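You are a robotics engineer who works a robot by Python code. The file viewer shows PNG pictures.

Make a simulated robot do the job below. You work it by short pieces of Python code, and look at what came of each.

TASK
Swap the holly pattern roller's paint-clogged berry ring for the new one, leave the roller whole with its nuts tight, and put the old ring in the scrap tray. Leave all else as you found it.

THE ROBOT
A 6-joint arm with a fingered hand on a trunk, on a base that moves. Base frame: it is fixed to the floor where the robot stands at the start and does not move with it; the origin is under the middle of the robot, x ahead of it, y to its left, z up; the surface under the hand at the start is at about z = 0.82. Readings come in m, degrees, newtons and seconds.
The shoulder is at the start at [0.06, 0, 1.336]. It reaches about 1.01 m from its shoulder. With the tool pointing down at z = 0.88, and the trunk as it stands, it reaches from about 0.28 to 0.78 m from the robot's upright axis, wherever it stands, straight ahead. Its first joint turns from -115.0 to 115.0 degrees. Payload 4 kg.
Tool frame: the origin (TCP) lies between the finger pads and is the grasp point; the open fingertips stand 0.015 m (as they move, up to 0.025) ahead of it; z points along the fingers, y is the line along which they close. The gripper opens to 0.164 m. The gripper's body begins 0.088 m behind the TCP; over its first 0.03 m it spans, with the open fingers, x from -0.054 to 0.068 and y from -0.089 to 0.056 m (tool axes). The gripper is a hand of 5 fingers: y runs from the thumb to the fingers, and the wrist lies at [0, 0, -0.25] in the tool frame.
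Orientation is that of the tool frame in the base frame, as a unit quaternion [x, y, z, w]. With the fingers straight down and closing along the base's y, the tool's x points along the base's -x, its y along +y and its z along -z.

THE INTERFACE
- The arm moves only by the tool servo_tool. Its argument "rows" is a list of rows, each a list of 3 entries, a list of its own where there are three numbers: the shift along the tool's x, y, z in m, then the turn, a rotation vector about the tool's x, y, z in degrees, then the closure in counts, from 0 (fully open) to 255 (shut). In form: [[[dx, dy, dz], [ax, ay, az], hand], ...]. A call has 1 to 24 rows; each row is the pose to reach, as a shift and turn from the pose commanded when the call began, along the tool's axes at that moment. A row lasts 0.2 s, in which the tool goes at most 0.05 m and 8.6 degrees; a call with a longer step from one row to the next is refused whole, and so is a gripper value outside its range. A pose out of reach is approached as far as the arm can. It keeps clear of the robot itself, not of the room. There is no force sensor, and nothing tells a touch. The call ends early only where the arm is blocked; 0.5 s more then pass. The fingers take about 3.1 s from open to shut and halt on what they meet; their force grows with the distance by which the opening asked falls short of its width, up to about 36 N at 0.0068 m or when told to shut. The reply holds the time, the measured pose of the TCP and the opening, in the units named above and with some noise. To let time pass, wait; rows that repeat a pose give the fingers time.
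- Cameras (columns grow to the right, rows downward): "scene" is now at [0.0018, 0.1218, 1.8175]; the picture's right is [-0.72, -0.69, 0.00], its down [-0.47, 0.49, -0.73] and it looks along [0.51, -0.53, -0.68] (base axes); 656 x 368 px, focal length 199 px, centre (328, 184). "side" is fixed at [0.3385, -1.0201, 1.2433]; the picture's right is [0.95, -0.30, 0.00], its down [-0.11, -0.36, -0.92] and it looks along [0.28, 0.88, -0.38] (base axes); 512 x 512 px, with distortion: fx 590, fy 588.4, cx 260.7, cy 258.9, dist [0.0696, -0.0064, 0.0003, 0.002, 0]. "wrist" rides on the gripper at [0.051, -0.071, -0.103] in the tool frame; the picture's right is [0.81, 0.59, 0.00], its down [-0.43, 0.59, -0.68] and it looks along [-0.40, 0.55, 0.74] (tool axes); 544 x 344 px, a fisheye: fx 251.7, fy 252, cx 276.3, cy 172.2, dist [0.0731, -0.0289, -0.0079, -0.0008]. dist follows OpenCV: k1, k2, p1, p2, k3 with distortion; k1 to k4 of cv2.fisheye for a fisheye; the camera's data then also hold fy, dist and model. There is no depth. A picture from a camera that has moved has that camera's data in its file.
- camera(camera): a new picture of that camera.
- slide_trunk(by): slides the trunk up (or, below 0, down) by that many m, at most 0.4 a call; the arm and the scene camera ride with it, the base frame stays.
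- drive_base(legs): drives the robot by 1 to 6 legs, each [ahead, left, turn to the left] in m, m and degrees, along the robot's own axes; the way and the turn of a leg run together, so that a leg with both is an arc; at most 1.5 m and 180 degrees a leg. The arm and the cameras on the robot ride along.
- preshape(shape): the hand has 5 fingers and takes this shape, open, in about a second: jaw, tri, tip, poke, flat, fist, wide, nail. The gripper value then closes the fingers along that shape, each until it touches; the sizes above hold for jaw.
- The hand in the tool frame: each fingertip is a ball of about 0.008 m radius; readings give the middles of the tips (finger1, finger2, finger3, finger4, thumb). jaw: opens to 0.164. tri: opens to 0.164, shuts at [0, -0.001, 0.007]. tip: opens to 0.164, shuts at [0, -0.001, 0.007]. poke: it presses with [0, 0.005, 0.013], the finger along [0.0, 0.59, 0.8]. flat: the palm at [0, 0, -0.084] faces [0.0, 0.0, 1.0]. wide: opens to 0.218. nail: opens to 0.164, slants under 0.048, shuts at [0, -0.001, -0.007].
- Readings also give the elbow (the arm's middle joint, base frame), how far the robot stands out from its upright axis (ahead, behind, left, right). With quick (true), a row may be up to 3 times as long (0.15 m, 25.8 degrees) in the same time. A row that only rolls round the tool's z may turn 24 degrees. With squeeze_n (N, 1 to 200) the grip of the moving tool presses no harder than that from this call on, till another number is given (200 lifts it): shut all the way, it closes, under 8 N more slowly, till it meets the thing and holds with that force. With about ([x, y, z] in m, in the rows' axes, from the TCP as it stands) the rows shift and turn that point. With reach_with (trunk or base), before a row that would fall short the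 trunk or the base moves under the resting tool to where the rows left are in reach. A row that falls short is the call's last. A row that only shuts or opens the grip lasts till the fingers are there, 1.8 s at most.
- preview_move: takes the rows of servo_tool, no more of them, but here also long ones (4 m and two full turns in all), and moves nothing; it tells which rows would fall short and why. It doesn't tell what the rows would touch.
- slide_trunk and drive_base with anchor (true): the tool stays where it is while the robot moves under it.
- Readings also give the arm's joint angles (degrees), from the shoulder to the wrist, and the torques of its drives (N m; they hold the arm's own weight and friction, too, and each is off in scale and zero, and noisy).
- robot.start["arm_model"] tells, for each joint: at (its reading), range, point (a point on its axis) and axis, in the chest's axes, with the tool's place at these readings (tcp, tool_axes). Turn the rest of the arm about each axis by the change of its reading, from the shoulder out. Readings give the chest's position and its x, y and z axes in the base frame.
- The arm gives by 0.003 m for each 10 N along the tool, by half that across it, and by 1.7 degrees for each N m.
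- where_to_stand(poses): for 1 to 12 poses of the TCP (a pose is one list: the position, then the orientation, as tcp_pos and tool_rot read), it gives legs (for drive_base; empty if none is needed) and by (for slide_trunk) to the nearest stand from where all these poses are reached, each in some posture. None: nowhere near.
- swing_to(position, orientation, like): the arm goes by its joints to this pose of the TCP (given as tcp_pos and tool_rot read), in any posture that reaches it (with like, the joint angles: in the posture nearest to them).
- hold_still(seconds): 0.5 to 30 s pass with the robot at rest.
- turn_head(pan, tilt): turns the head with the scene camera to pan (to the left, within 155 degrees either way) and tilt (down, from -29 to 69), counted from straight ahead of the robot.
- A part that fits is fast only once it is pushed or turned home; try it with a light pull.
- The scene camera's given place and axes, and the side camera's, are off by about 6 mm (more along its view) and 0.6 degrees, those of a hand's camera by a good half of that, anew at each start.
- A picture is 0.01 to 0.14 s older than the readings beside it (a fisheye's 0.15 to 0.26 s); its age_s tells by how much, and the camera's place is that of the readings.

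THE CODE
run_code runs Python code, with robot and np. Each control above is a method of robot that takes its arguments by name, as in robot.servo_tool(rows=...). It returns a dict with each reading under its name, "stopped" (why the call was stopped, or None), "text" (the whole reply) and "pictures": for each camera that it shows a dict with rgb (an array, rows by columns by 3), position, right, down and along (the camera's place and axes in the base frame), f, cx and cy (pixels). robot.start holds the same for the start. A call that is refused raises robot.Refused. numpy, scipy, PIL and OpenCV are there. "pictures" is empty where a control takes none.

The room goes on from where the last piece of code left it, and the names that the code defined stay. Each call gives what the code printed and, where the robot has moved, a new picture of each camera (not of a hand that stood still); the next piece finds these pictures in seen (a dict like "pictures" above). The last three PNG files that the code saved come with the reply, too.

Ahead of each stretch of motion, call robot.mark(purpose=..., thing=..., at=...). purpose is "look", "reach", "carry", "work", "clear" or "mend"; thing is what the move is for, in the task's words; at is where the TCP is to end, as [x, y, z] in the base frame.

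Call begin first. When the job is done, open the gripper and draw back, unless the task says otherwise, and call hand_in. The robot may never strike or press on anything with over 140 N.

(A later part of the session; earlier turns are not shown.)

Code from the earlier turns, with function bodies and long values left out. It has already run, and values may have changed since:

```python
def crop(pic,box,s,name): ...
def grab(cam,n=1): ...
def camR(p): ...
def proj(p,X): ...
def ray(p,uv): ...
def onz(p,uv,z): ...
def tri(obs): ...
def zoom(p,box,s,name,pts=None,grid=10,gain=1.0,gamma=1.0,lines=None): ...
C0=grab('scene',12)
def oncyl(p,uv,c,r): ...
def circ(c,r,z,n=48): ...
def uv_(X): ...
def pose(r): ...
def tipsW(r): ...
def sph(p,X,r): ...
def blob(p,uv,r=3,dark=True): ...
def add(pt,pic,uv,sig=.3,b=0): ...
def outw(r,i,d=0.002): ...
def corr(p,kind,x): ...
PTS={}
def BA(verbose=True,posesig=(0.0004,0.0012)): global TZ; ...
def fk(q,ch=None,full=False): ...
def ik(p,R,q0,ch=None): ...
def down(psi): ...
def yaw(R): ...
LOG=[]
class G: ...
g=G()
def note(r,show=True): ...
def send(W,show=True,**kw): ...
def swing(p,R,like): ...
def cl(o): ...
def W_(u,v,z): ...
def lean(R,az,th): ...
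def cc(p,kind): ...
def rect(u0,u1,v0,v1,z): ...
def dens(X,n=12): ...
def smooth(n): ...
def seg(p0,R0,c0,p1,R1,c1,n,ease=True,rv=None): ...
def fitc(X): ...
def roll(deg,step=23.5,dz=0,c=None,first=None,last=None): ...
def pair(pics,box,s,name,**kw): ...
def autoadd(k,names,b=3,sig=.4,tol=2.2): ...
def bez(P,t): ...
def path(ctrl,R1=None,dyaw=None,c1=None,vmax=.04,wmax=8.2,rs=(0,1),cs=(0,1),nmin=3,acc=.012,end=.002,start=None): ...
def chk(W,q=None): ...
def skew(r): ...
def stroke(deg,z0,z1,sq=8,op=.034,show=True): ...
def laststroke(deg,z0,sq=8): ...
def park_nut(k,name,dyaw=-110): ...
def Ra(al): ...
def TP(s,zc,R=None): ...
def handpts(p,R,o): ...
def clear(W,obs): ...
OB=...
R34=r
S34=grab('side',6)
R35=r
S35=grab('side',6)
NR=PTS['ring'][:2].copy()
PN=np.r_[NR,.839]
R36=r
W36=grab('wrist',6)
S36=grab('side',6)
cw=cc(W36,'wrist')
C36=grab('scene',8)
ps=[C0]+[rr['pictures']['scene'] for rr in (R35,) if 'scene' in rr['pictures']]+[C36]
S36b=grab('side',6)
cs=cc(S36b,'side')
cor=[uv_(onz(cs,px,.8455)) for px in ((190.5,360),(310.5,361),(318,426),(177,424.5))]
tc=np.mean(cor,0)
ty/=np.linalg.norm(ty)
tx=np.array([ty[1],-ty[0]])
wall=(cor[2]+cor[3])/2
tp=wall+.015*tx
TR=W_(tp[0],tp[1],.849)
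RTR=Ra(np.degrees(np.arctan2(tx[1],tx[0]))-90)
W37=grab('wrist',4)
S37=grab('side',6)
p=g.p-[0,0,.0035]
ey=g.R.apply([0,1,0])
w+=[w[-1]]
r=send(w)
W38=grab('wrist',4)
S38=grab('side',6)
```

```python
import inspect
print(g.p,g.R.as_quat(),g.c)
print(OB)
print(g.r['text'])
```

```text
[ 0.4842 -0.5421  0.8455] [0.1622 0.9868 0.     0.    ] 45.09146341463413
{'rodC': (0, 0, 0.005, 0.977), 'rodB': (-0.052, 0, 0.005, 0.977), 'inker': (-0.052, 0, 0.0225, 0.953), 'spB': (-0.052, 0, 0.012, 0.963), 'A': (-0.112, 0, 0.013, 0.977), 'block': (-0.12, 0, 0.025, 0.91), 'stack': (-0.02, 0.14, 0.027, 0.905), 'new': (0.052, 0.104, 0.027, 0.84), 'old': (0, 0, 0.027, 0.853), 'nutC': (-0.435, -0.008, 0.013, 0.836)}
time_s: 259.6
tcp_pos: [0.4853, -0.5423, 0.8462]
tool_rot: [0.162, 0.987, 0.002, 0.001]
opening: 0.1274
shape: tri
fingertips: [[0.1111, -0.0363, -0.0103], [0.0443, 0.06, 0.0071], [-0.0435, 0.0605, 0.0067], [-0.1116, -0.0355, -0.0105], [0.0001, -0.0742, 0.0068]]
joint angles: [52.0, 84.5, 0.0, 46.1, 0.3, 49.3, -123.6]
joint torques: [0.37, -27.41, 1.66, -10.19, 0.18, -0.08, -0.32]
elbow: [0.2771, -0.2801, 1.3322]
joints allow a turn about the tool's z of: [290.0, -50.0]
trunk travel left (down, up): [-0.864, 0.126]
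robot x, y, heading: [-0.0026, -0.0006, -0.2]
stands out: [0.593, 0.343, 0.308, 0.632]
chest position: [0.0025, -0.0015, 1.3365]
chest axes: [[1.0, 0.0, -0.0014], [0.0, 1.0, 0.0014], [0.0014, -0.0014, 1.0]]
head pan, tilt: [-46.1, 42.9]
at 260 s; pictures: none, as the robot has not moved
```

```python
S=grab('scene',8);D=grab('side',8);Wp=grab('wrist',3)
Sc=cc(S,'scene');Dc=cc(D,'side')
def circ3(u,v,z,r,n=40): return np.array([W_(u+r*np.cos(a),v+r*np.sin(a),z) for a in np.linspace(0,2*np.pi,n)])
L=[circ3(.052,.104,.8395,.0255),circ3(-.02,.14,.905,.012),circ3(-.02,.14,.82,.0255)]
print(proj(Sc,W_(.052,.104,.8395)),proj(Dc,W_(.052,.104,.8395)))
zoom(S,(0,0,656,368),2,'a.png',grid=50)
zoom(D,(0,0,512,512),2,'b.png',grid=50)
zoom(Wp,(0,0,544,344),2,'c.png',grid=50)
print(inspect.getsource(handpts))
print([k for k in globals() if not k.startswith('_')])
```

```text
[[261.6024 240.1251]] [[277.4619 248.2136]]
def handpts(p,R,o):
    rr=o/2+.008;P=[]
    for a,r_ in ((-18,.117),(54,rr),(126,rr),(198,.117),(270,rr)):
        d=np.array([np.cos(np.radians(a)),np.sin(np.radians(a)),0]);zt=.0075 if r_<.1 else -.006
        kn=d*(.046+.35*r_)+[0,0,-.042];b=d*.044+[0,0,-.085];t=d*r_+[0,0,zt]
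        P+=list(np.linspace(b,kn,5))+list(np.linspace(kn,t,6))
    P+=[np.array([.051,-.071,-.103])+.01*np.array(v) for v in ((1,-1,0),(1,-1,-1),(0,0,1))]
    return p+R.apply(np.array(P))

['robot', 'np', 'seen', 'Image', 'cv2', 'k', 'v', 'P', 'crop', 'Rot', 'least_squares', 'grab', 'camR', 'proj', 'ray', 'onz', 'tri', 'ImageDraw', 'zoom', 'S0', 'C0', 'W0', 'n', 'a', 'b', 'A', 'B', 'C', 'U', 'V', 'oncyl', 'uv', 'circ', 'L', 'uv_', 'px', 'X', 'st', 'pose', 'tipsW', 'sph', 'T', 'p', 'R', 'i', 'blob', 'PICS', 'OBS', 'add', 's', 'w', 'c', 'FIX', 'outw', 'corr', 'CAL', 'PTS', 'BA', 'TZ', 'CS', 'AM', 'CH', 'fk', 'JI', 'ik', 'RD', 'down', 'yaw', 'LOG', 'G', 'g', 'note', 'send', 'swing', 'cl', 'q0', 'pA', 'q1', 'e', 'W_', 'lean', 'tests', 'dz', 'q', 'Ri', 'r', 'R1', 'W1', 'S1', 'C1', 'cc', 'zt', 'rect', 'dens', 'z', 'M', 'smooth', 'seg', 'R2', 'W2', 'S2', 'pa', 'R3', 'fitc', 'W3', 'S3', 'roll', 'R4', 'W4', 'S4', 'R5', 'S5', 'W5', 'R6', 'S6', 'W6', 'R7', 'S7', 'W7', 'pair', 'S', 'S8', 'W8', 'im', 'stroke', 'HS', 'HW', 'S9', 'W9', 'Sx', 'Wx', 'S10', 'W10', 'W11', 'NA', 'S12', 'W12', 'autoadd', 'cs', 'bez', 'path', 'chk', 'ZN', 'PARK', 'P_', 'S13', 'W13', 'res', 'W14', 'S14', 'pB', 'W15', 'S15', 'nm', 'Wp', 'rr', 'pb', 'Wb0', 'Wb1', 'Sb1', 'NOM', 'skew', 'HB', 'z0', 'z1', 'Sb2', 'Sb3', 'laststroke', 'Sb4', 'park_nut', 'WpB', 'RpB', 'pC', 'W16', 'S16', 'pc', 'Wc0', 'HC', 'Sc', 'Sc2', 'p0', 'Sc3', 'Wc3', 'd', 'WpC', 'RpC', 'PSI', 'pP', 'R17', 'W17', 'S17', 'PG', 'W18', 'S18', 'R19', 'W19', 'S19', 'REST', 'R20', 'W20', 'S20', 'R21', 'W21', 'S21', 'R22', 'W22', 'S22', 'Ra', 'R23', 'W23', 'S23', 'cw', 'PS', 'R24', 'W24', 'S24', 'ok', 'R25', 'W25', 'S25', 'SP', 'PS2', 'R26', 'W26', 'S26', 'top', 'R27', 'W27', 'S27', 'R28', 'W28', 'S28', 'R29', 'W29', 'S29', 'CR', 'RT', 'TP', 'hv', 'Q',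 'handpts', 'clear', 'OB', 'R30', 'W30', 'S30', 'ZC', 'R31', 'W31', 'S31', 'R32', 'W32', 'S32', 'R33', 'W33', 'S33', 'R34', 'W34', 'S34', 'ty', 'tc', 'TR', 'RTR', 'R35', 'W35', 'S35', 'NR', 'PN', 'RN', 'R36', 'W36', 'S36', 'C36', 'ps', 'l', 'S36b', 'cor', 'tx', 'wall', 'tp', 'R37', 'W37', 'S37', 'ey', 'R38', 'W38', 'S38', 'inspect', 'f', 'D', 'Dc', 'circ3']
at 260 s; pictures: a.png, b.png, c.png
```

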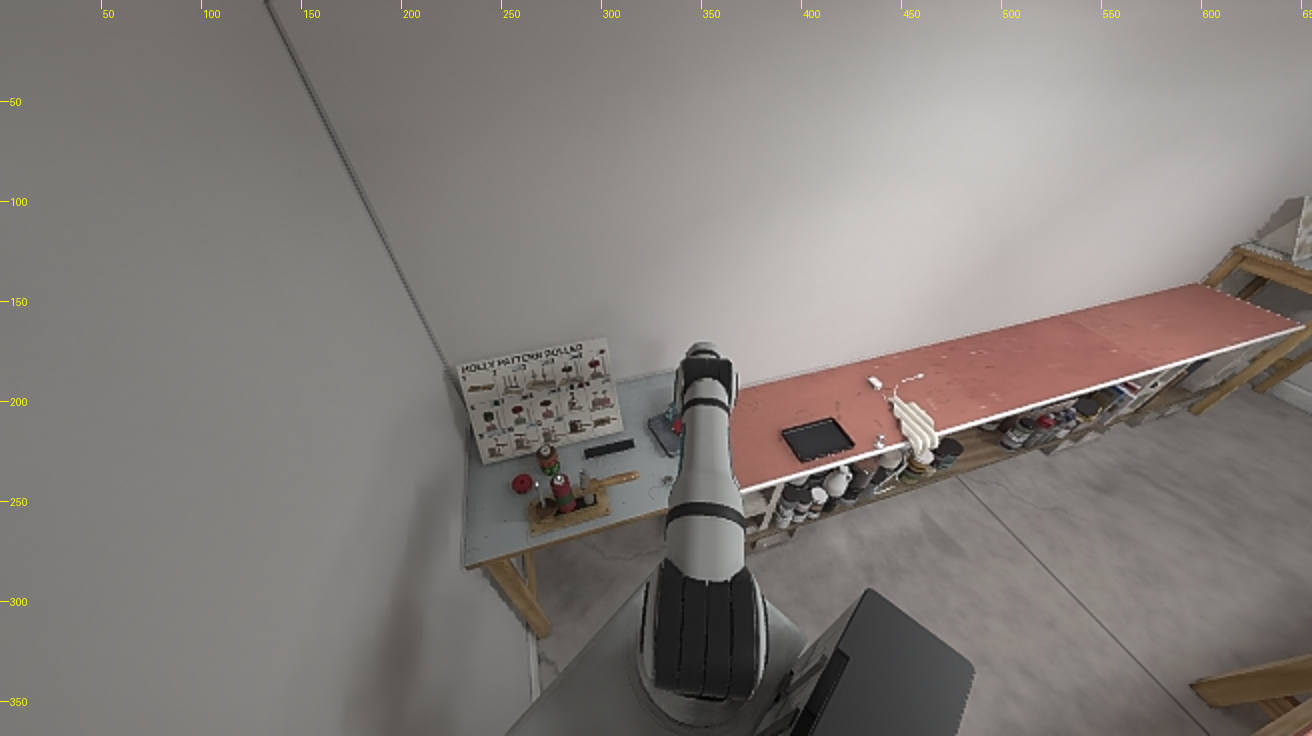

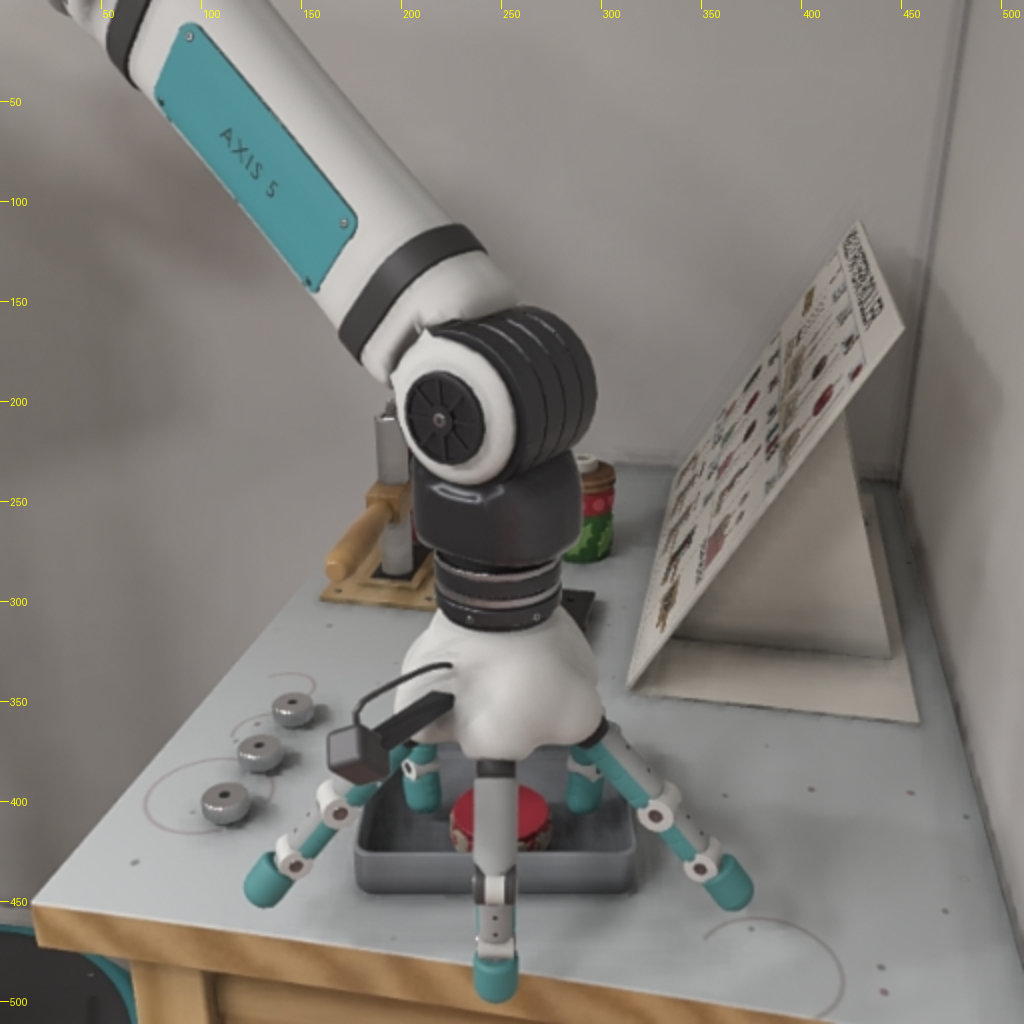

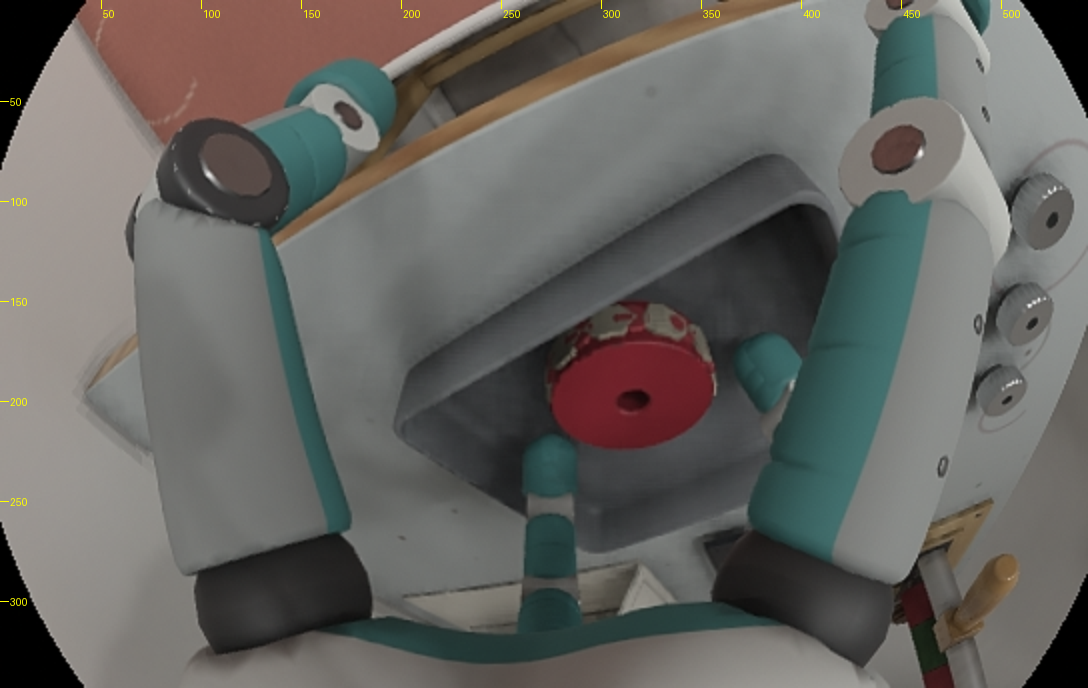

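```python
zoom(S,(235,205,315,275),12,'a.png',lines=[proj(Sc,l) for l in L]+[proj(Sc,circ3(0,0,.8535,.0255))],grid=10)
zoom(S,(235,205,315,275),12,'b.png',grid=10)
OB2={k:v for k,v in OB.items() if k not in('old','new')}
OB2['low']=(0,0,.027,.853)
for al in range(-180,180,15):
    R=Ra(al);p=W_(.052,.104,.839)
    print(al,end=' ');clear([(p,R,cl(.07))],{k:OB2[k] for k in('rodC','inker','stack','low')})
print(uv_(NR) if np.size(NR)==3 else NR, PN)
```

```text
-180 {'rodC': 41, 'inker': 54, 'stack': -24, 'low': 27, 'table': 2, 'wall': 36, 'card': 47}
-165 {'rodC': 40, 'inker': 62, 'stack': -5, 'low': 26, 'table': 2, 'wall': 49, 'card': 36}
-150 {'rodC': 47, 'inker': 47, 'stack': 7, 'low': 32, 'table': 2, 'wall': 69, 'card': 16}
-135 {'rodC': 54, 'inker': 18, 'stack': -8, 'low': 33, 'table': 2, 'wall': 87, 'card': 1}
-120 {'rodC': 27, 'inker': -2, 'stack': -18, 'low': 5, 'table': 2, 'wall': 87, 'card': -8}
-105 {'rodC': -2, 'inker': 8, 'stack': -13, 'low': -19, 'table': 2, 'wall': 91, 'card': -10}
-90 {'rodC': 2, 'inker': 16, 'stack': 0, 'low': -19, 'table': 2, 'wall': 98, 'card': -5}
-75 {'rodC': 11, 'inker': 15, 'stack': 3, 'low': 9, 'table': 2, 'wall': 91, 'card': 6}
-60 {'rodC': 1, 'inker': 32, 'stack': -16, 'low': 37, 'table': 2, 'wall': 87, 'card': 23}
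-45 {'rodC': 23, 'inker': 53, 'stack': -31, 'low': 31, 'table': 2, 'wall': 87, 'card': 45}
-30 {'rodC': 40, 'inker': 57, 'stack': -17, 'low': 26, 'table': 2, 'wall': 69, 'card': 47}
-15 {'rodC': 42, 'inker': 65, 'stack': 2, 'low': 28, 'table': 2, 'wall': 49, 'card': 50}
0 {'rodC': 52, 'inker': 35, 'stack': 1, 'low': 35, 'table': 2, 'wall': 36, 'card': 54}
15 {'rodC': 43, 'inker': 8, 'stack': -13, 'low': 22, 'table': 2, 'wall': 31, 'card': 50}
30 {'rodC': 15, 'inker': -2, 'stack': -18, 'low': -7, 'table': 2, 'wall': 33, 'card': 47}
45 {'rodC': -14, 'inker': 18, 'stack': -9, 'low': -19, 'table': 2, 'wall': 43, 'card': 45}
60 {'rodC': 14, 'inker': 47, 'stack': 6, 'low': -8, 'table': 2, 'wall': 47, 'card': 23}
75 {'rodC': 42, 'inker': 62, 'stack': -2, 'low': 21, 'table': 2, 'wall': 53, 'card': 6}
90 {'rodC': 53, 'inker': 54, 'stack': -15, 'low': 36, 'table': 2, 'wall': 67, 'card': -5}
105 {'rodC': 43, 'inker': 54, 'stack': -17, 'low': 28, 'table': 2, 'wall': 84, 'card': -10}
120 {'rodC': 40, 'inker': 60, 'stack': -6, 'low': 26, 'table': 2, 'wall': 61, 'card': -8}
135 {'rodC': 45, 'inker': 71, 'stack': 10, 'low': 30, 'table': 2, 'wall': 43, 'card': 1}
150 {'rodC': 57, 'inker': 60, 'stack': -8, 'low': 40, 'table': 2, 'wall': 33, 'card': 16}
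165 {'rodC': 50, 'inker': 54, 'stack': -26, 'low': 34, 'table': 2, 'wall': 31, 'card': 36}
[ 0.6979 -0.0007] [ 0.6979 -0.0007  0.839 ]
at 260 s; pictures: a.png, b.png
```

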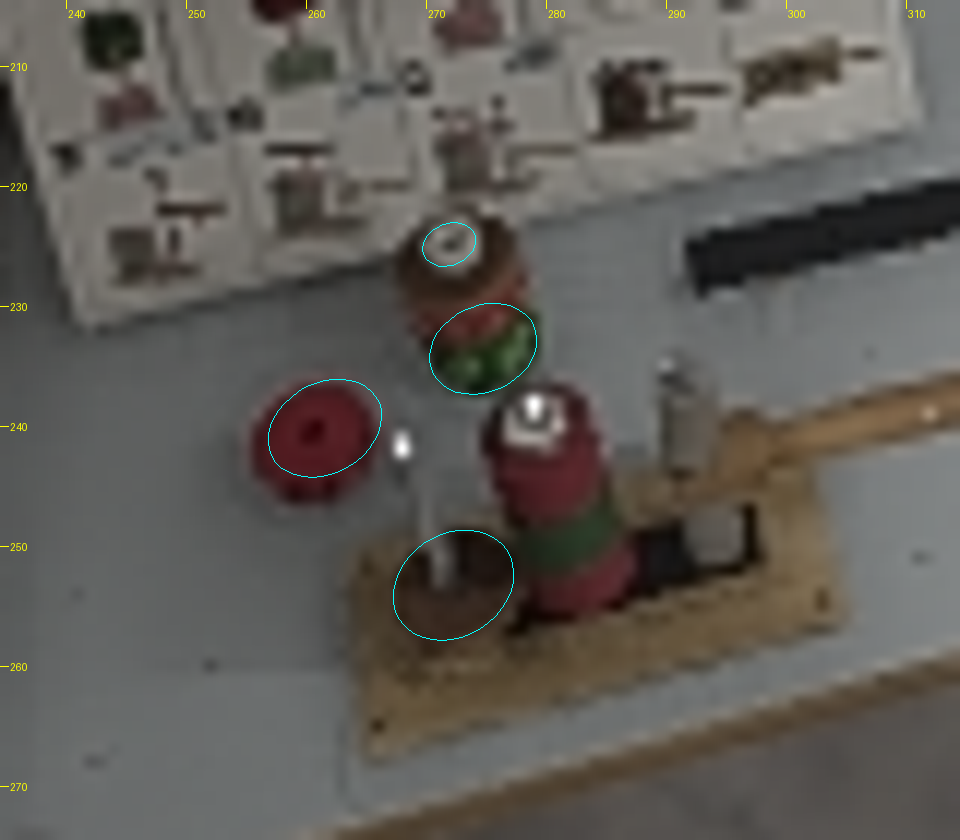

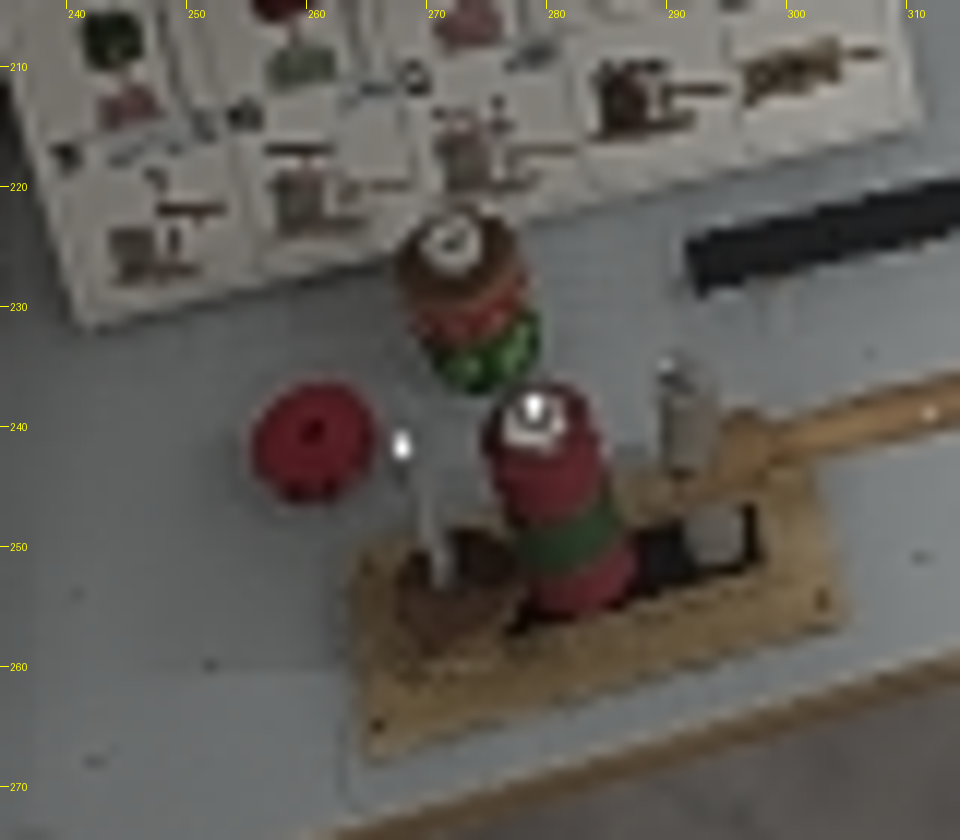

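```python
X=onz(Sc,(260.6,240.3),.8395);print('new',uv_(X))
X2=onz(Sc,(272.0,224.7),.907);print('stack top',uv_(X2))
X3=onz(Sc,(268.0,241.6),.977);print('rodC top',uv_(X3))
X3=onz(Sc,(279.0,238.3),.977);print('rodB top',uv_(X3))
un,vn=uv_(X)[:2]
import io,contextlib
def clr(W,obs):
    b=io.StringIO()
    with contextlib.redirect_stdout(b): clear(W,obs)
    return eval(b.getvalue().replace('np.float64',''))
OB2['stack']=(-.02,.14,.027,.897);OB2['stsp']=(-.02,.14,.012,.908)
for al in list(range(-160,-139,4))+list(range(-92,-70,3))+list(range(-18,4,3))+list(range(54,72,3)):
    R=Ra(al);Wd=[(W_(un,vn,z),R,cl(.068)) for z in np.arange(.839,1.0,.01)]
    print(al,clr(Wd,{k:OB2[k] for k in('rodC','inker','stack','stsp','low')}))
```

```text
new [0.0574 0.1045]
stack top [-0.0206  0.1395]
rodC top [-0.0026 -0.0077]
rodB top [-0.0546 -0.0046]
-160 {'rodC': 46, 'inker': 68, 'stack': 1, 'stsp': 14, 'low': 31, 'table': 2, 'wall': 50, 'card': 28}
-156 {'rodC': 48, 'inker': 60, 'stack': 6, 'stsp': 13, 'low': 33, 'table': 2, 'wall': 55, 'card': 23}
-152 {'rodC': 51, 'inker': 51, 'stack': 11, 'stsp': 13, 'low': 35, 'table': 2, 'wall': 61, 'card': 18}
-148 {'rodC': 53, 'inker': 43, 'stack': 10, 'stsp': 13, 'low': 38, 'table': 2, 'wall': 67, 'card': 13}
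-144 {'rodC': 57, 'inker': 35, 'stack': 6, 'stsp': 13, 'low': 40, 'table': 2, 'wall': 73, 'card': 9}
-140 {'rodC': 60, 'inker': 28, 'stack': 2, 'stsp': 14, 'low': 39, 'table': 2, 'wall': 80, 'card': 5}
-92 {'rodC': 3, 'inker': 20, 'stack': 0, 'stsp': 15, 'low': -19, 'table': 2, 'wall': 92, 'card': -7}
-89 {'rodC': 9, 'inker': 18, 'stack': 3, 'stsp': 18, 'low': -13, 'table': 2, 'wall': 92, 'card': -5}
-86 {'rodC': 15, 'inker': 17, 'stack': 6, 'stsp': 21, 'low': -7, 'table': 2, 'wall': 91, 'card': -3}
-83 {'rodC': 21, 'inker': 17, 'stack': 9, 'stsp': 24, 'low': -1, 'table': 2, 'wall': 89, 'card': -1}
-80 {'rodC': 17, 'inker': 17, 'stack': 12, 'stsp': 27, 'low': 5, 'table': 2, 'wall': 88, 'card': 1}
-77 {'rodC': 12, 'inker': 19, 'stack': 11, 'stsp': 26, 'low': 11, 'table': 2, 'wall': 86, 'card': 4}
-74 {'rodC': 8, 'inker': 21, 'stack': 7, 'stsp': 22, 'low': 16, 'table': 2, 'wall': 85, 'card': 7}
-71 {'rodC': 5, 'inker': 23, 'stack': 3, 'stsp': 18, 'low': 22, 'table': 2, 'wall': 84, 'card': 10}
-18 {'rodC': 45, 'inker': 69, 'stack': -2, 'stsp': 13, 'low': 31, 'table': 2, 'wall': 47, 'card': 49}
-15 {'rodC': 46, 'inker': 66, 'stack': 2, 'stsp': 17, 'low': 32, 'table': 2, 'wall': 44, 'card': 50}
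-12 {'rodC': 48, 'inker': 60, 'stack': 6, 'stsp': 21, 'low': 33, 'table': 2, 'wall': 41, 'card': 51}
-9 {'rodC': 50, 'inker': 53, 'stack': 10, 'stsp': 25, 'low': 35, 'table': 2, 'wall': 38, 'card': 52}
-6 {'rodC': 52, 'inker': 47, 'stack': 13, 'stsp': 28, 'low': 36, 'table': 2, 'wall': 35, 'card': 53}
-3 {'rodC': 54, 'inker': 41, 'stack': 9, 'stsp': 24, 'low': 38, 'table': 2, 'wall': 33, 'card': 54}
0 {'rodC': 57, 'inker': 35, 'stack': 6, 'stsp': 21, 'low': 40, 'table': 2, 'wall': 31, 'card': 55}
3 {'rodC': 59, 'inker': 30, 'stack': 3, 'stsp': 18, 'low': 41, 'table': 2, 'wall': 29, 'card': 54}
54 {'rodC': 7, 'inker': 41, 'stack': 2, 'stsp': 17, 'low': -15, 'table': 2, 'wall': 41, 'card': 31}
57 {'rodC': 13, 'inker': 47, 'stack': 5, 'stsp': 20, 'low': -9, 'table': 2, 'wall': 41, 'card': 27}
60 {'rodC': 19, 'inker': 53, 'stack': 8, 'stsp': 23, 'low': -3, 'table': 2, 'wall': 41, 'card': 23}
63 {'rodC': 25, 'inker': 59, 'stack': 11, 'stsp': 26, 'low': 3, 'table': 2, 'wall': 42, 'card': 19}
66 {'rodC': 31, 'inker': 65, 'stack': 13, 'stsp': 28, 'low': 9, 'table': 2, 'wall': 43, 'card': 15}
69 {'rodC': 36, 'inker': 69, 'stack': 9, 'stsp': 24, 'low': 14, 'table': 2, 'wall': 45, 'card': 12}
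at 260 s; pictures: none, as the robot has not moved
```

```python
RN=Ra(-6);hv=W_(un,vn,.93)
up=np.r_[g.p[:2],.885]
w1=path([up],vmax=.03)[:-1]
ctrl=[np.r_[g.p[:2],.93],np.r_[g.p[:2],1.07],W_(-.3,.13,1.07),W_(un,vn,1.10),W_(un,vn,1.06),hv]
Wn=path(ctrl,R1=RN,c1=cl(.068),rs=(.15,.8),cs=(.2,.8),vmax=.045)
OB3=dict(OB2);OB3['tray']=(-.406,.154,.085,.846)
print(clr(Wn,OB2));chk(Wn)
for w in Wn: print(np.round(uv_(w[0]),3),round(w[0][2],3),round(yaw(w[1])),round(w[2]))
```

```text
{'rodC': 52, 'rodB': 65, 'inker': 47, 'spB': 58, 'A': 73, 'block': 71, 'stack': 28, 'nutC': 97, 'low': 78, 'stsp': 36, 'table': 16, 'wall': 35, 'card': -57}
rows 22 q min [   5.   44.    0.   47.   -0.   41. -123.] max [52. 84.  0. 89.  0. 50. 19.] end [ 5. 64.  0. 75.  0. 41. 19.]
[-0.472  0.167] 0.854 -19 45
[-0.471  0.167] 0.874 -19 45
[-0.468  0.166] 0.905 -19 45
[-0.455  0.164] 0.946 -19 45
[-0.431  0.16 ] 0.98 -25 45
[-0.399  0.155] 1.005 -33 54
[-0.363  0.15 ] 1.024 -42 64
[-0.324  0.145] 1.038 -50 73
[-0.285  0.14 ] 1.049 -58 83
[-0.244  0.135] 1.056 -66 93
[-0.204  0.13 ] 1.061 -74 102
[-0.163  0.126] 1.064 -82 112
[-0.122  0.121] 1.065 -90 122
[-0.081  0.117] 1.063 -99 131
[-0.04   0.113] 1.058 -107 141
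[0.    0.109] 1.046 -114 149
[0.035 0.106] 1.024 -114 149
[0.052 0.105] 0.995 -114 149
[0.056 0.105] 0.968 -114 149
[0.057 0.104] 0.949 -114 149
[0.057 0.104] 0.936 -114 149
[0.057 0.104] 0.93 -114 149
at 260 s; pictures: none, as the robot has not moved
```

```python
print(clr(Wn[4:],OB2))
robot.mark(purpose='reach',thing='new berry ring',at=[float(x) for x in W_(un,vn,.839)])
R39=send(Wn)
W39=grab('wrist',3);S39=grab('side',4)
zoom(W39,(0,0,544,344),2,'a.png',grid=50,lines=[proj(cc(W39,'wrist'),circ3(un,vn,.8395,r)) for r in(.0255,.00525)])
zoom(S39,(150,130,350,330),5,'b.png',grid=20,lines=[proj(cc(S39,'side'),circ3(un,vn,.8395,r)) for r in(.0255,)])
```

```text
{'rodC': 52, 'rodB': 65, 'inker': 47, 'spB': 58, 'A': 73, 'block': 71, 'stack': 28, 'nutC': 150, 'low': 78, 'stsp': 36, 'table': 93, 'wall': 35, 'card': 14}
t 265.0 stop None tcp [ 0.69   -0.0496  0.9293] err mm [-0.2  1.1 -0.7] rot err [-0.1 -0.1 -0. ] yaw -113.5 open 0.0665
  q [4.6, 63.4, 0.0, 75.2, 0.0, 41.2, 18.9] tq [0.53, -25.69, 1.43, -9.12, 0.31, 0.06, -0.39] chest z 1.3351
  tips [[112.2, -37.4, -10.6], [25.3, 34.5, 6.8], [-25.1, 34.1, 7.2], [-113.3, -37.0, -11.3], [0.6, -40.9, 7.1]]
at 265 s; pictures: scene, wrist, side, a.png, b.png
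```

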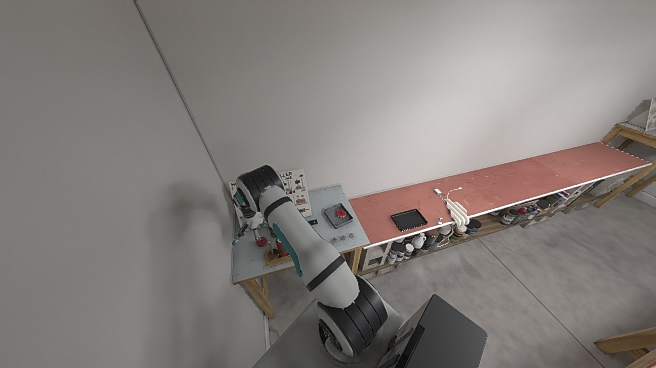

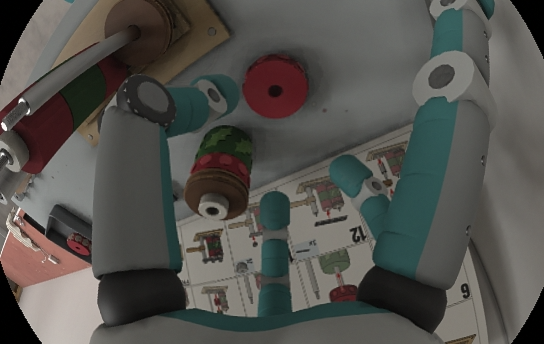

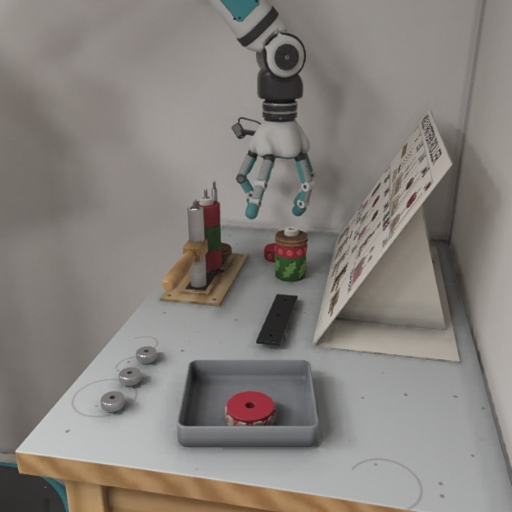

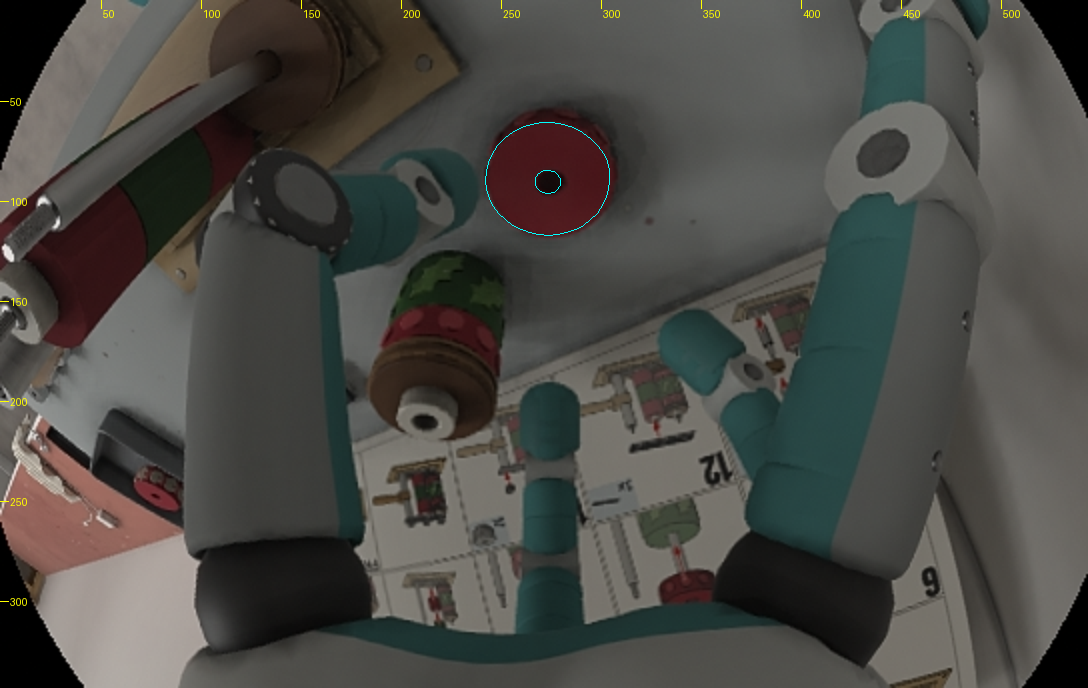

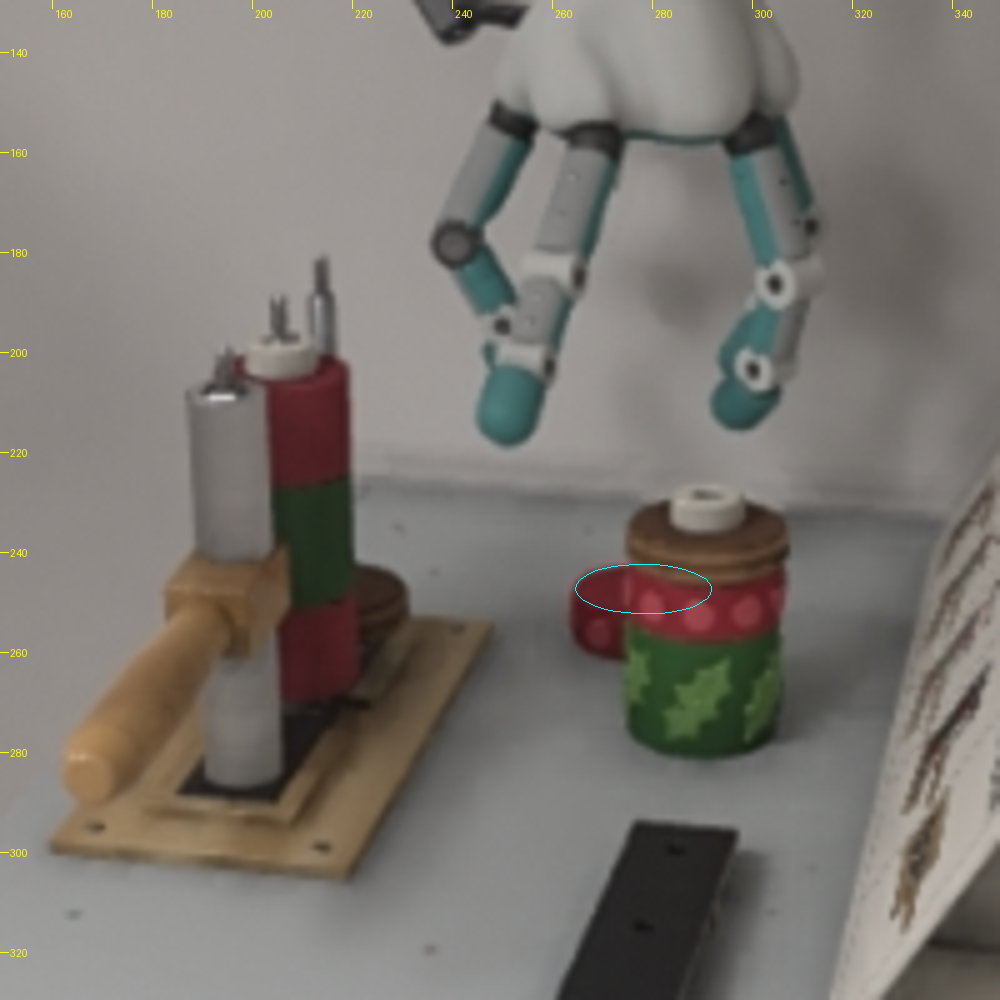

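```python
Wc=cc(W39,'wrist')
zoom(W39,(230,45,320,130),11,'a.png',grid=10,gain=1.8,lines=[proj(Wc,circ3(un,vn,.8395,r)) for r in(.0255,.00525)])
zoom(W39,(170,140,420,320),5,'b.png',grid=20,gain=1.8)
print(uv_(onz(Wc,(211.8,210.7),.907)))
```

```text
[-0.0216  0.1408]
at 265 s; pictures: a.png, b.png
```

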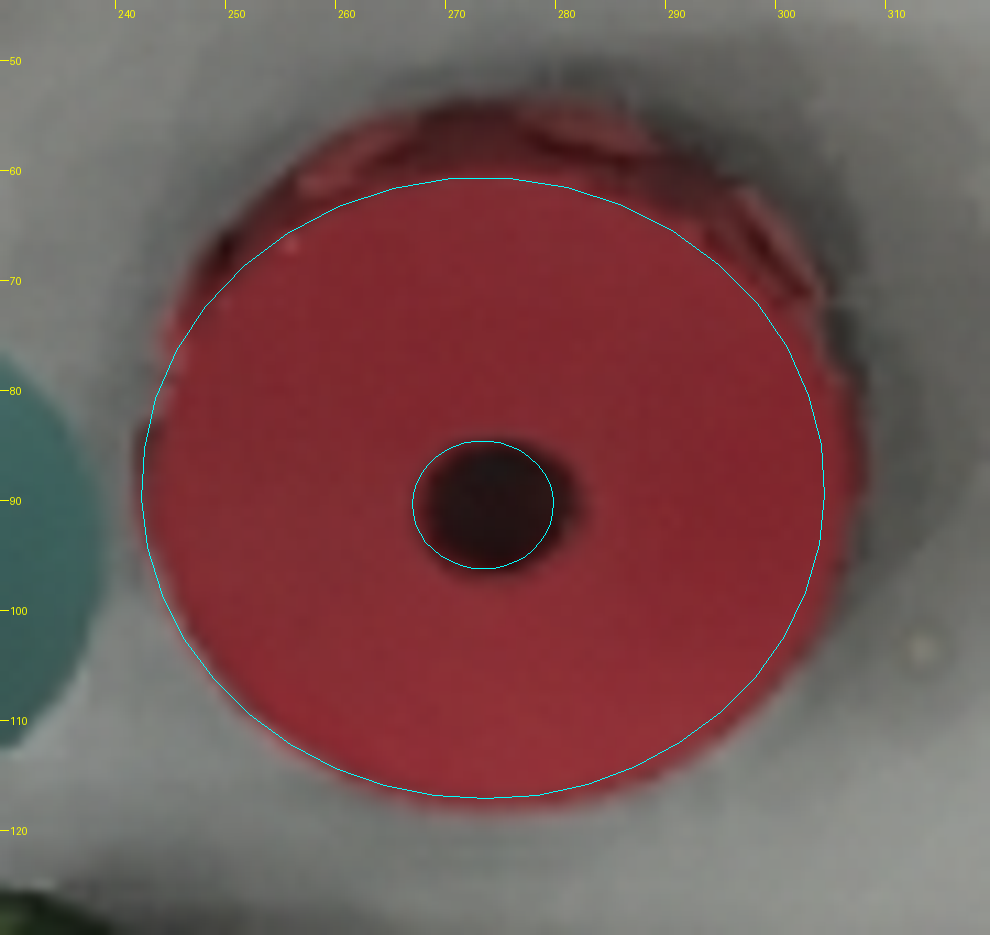

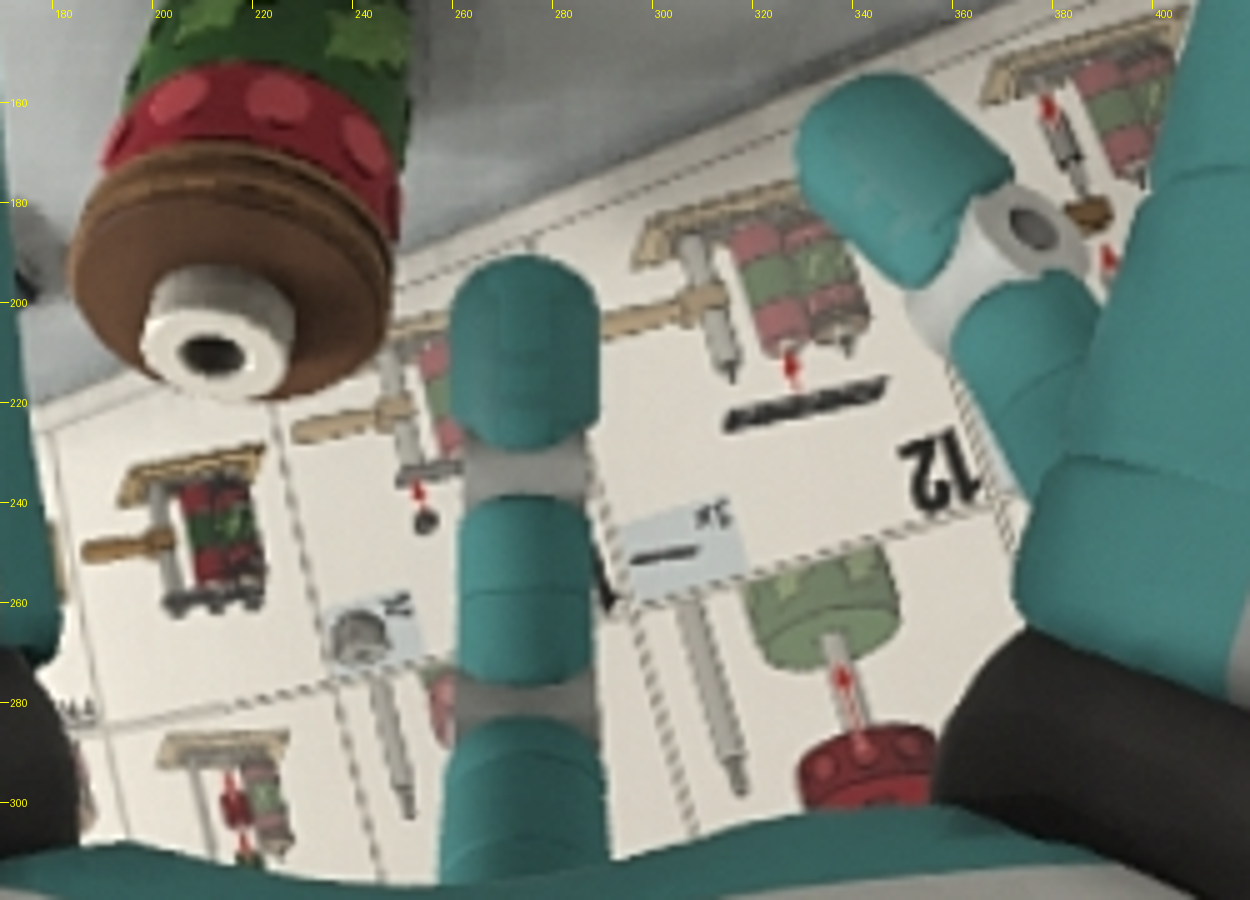

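```python
Xn=onz(Wc,(274.8,90.8),.8395);print(uv_(Xn))
# use the offset seen from the hand (reading noise drops out)
pm,Rm=pose(R39)
PN=np.r_[Xn[:2],.839]
Wd=path([np.r_[PN[:2],.90],PN],vmax=.03)
OB2['stack']=(-.0212,.1403,.0275,.897);OB2['stsp']=(-.0212,.1403,.012,.908)
c_=clr(Wd,OB2);print(c_)
if min(v for k,v in c_.items() if k!='table')>6:
    robot.mark(purpose='reach',thing='new berry ring',at=[float(x) for x in PN])
    R40=send(Wd+[(PN,RN,cl(.046))],squeeze_n=8)
    W40=grab('wrist',3);S40=grab('side',4)
    zoom(W40,(170,80,380,260),5,'a.png',grid=10,gain=1.6)
    zoom(S40,(200,170,350,300),6,'b.png',grid=20)
```

```text
[0.0582 0.1053]
{'rodC': 52, 'rodB': 65, 'inker': 47, 'spB': 58, 'A': 74, 'block': 67, 'stack': 13, 'nutC': 366, 'low': 37, 'stsp': 28, 'table': 2, 'wall': 34, 'card': 52}
t 268.0 stop None tcp [ 0.6908 -0.0501  0.839 ] err mm [-0.6  0.3  0. ] rot err [-0.2  0.  -0. ] yaw -113.5 open 0.052
  q [4.6, 75.7, 0.0, 66.4, 0.0, 37.7, 18.9] tq [0.15, -25.23, 2.01, -9.3, 0.22, 0.12, -0.3] chest z 1.3351
  tips [[99.9, -33.3, 0.2], [20.1, 28.4, 5.7], [-20.1, 27.4, 6.3], [-105.7, -34.9, -3.9], [0.4, -33.0, 5.9]]
at 268 s; pictures: scene, wrist, side, a.png, b.png
```

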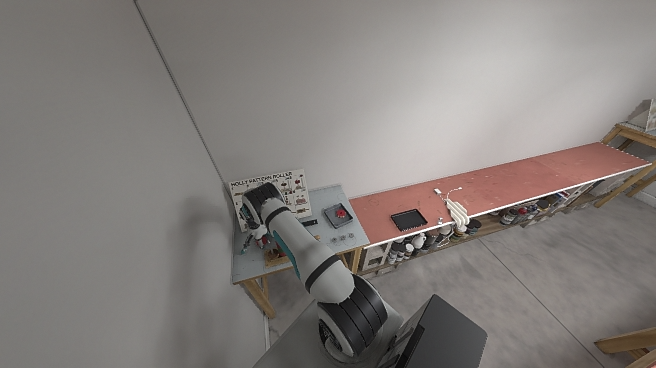

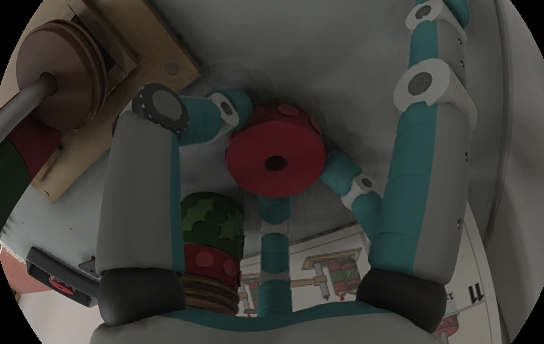

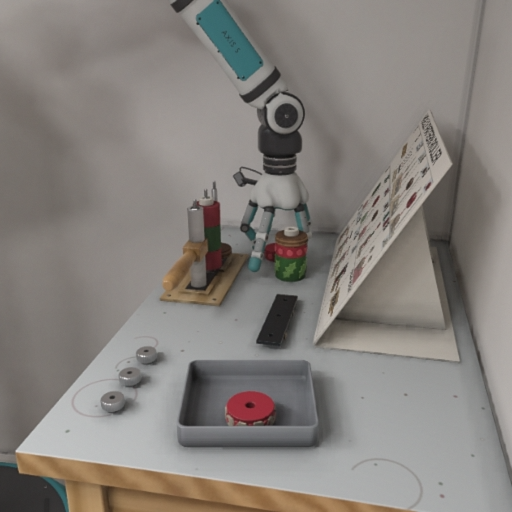

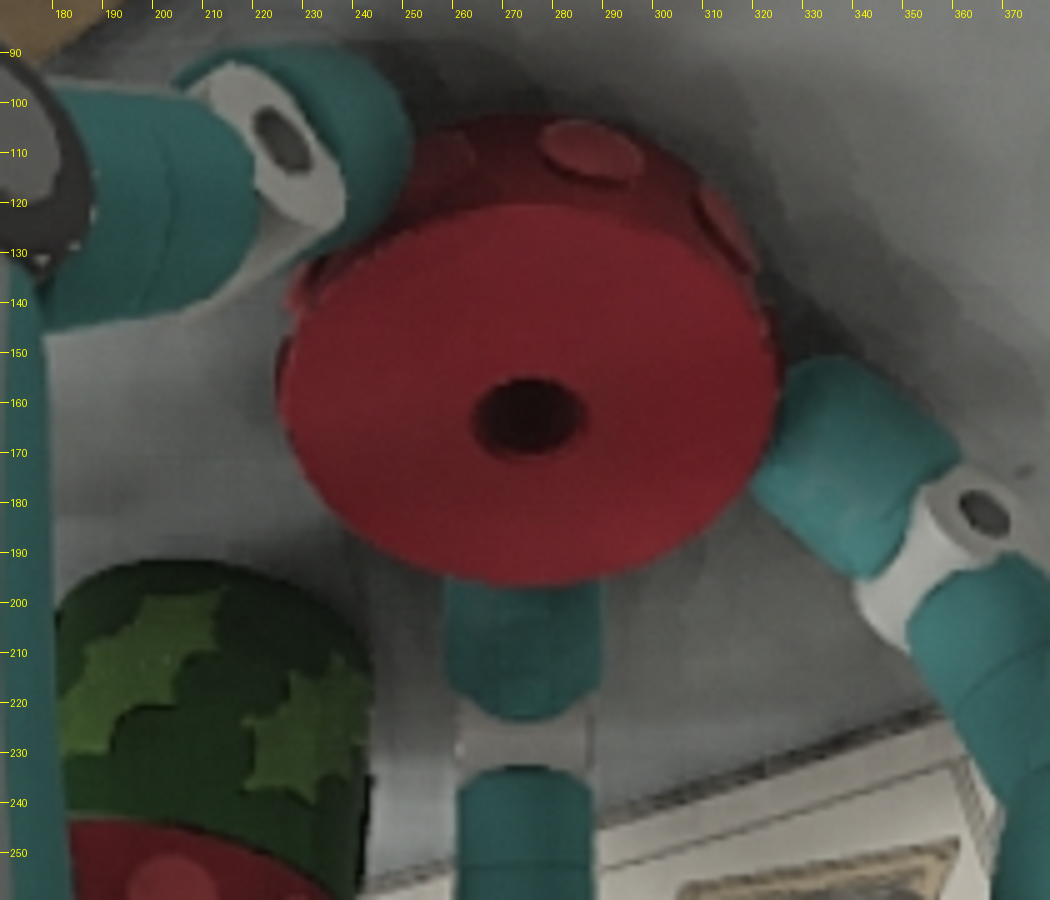

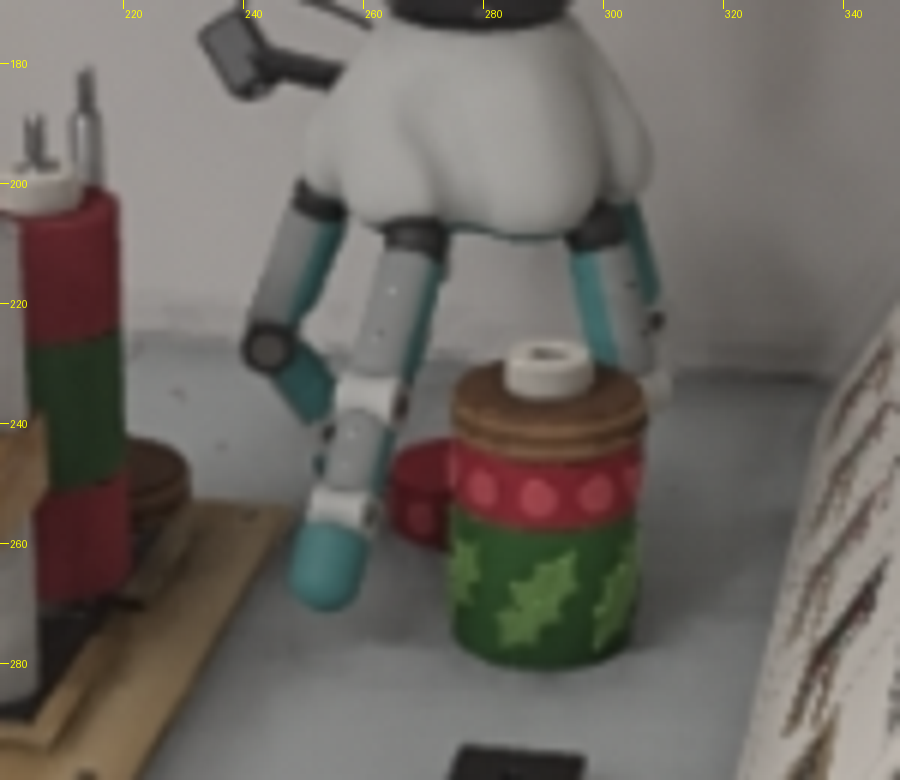

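```python
RC=Ra(-48);hv=W_(0.0003,-.0008,1.006)
Wc_=path([np.r_[PN[:2],.93],np.r_[PN[:2],1.03],W_(.04,.07,1.06),W_(0,0,1.05),hv],R1=RC,rs=(.42,.9),vmax=.035,acc=.008)
c_=clr(Wc_,OB2);print(c_)
for w in Wc_: print(np.round(uv_(w[0]),3),round(w[0][2],3),round(yaw(w[1])))
if min(v for k,v in c_.items() if k!='table')>6:
    robot.mark(purpose='carry',thing='new berry ring',at=[float(x) for x in W_(0,0,.897)])
    R41=send(Wc_,squeeze_n=8)
    W41=grab('wrist',4);S41=grab('side',6)
    zoom(W41,(170,60,380,240),5,'a.png',grid=10,gain=1.4)
    zoom(S41,(165,120,265,220),10,'b.png',grid=10)
```

```text
{'rodC': 23, 'rodB': 28, 'inker': 37, 'spB': 33, 'A': 47, 'block': 66, 'stack': 13, 'nutC': 361, 'low': 43, 'stsp': 28, 'table': 7, 'wall': 34, 'card': 63}
[0.058 0.105] 0.844 -114
[0.058 0.105] 0.857 -114
[0.058 0.105] 0.877 -114
[0.058 0.104] 0.905 -114
[0.056 0.102] 0.938 -114
[0.054 0.097] 0.969 -112
[0.05  0.089] 0.994 -104
[0.043 0.077] 1.017 -96
[0.033 0.059] 1.033 -88
[0.021 0.037] 1.039 -81
[0.011 0.019] 1.035 -74
[0.004 0.007] 1.027 -72
[0.001 0.001] 1.017 -72
[ 0.    -0.001] 1.009 -72
[ 0.    -0.001] 1.006 -72
t 271.3 stop None tcp [ 0.5715 -0.049   1.005 ] err mm [ 1.  -0.4 -1. ] rot err [-0.   0.2 -0.1] yaw -71.6 open 0.0516
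  q [5.5, 41.0, 0.0, 106.4, -0.1, 32.6, -23.8] tq [0.98, -20.8, 1.58, -8.22, 0.17, 0.03, -0.34] chest z 1.3351
  tips [[88.7, -29.2, 4.3], [20.1, 28.4, 5.7], [-18.9, 26.0, 6.7], [-89.6, -28.4, 4.5], [0.4, -33.0, 5.9]]
at 271 s; pictures: scene, wrist, side, a.png, b.png
```

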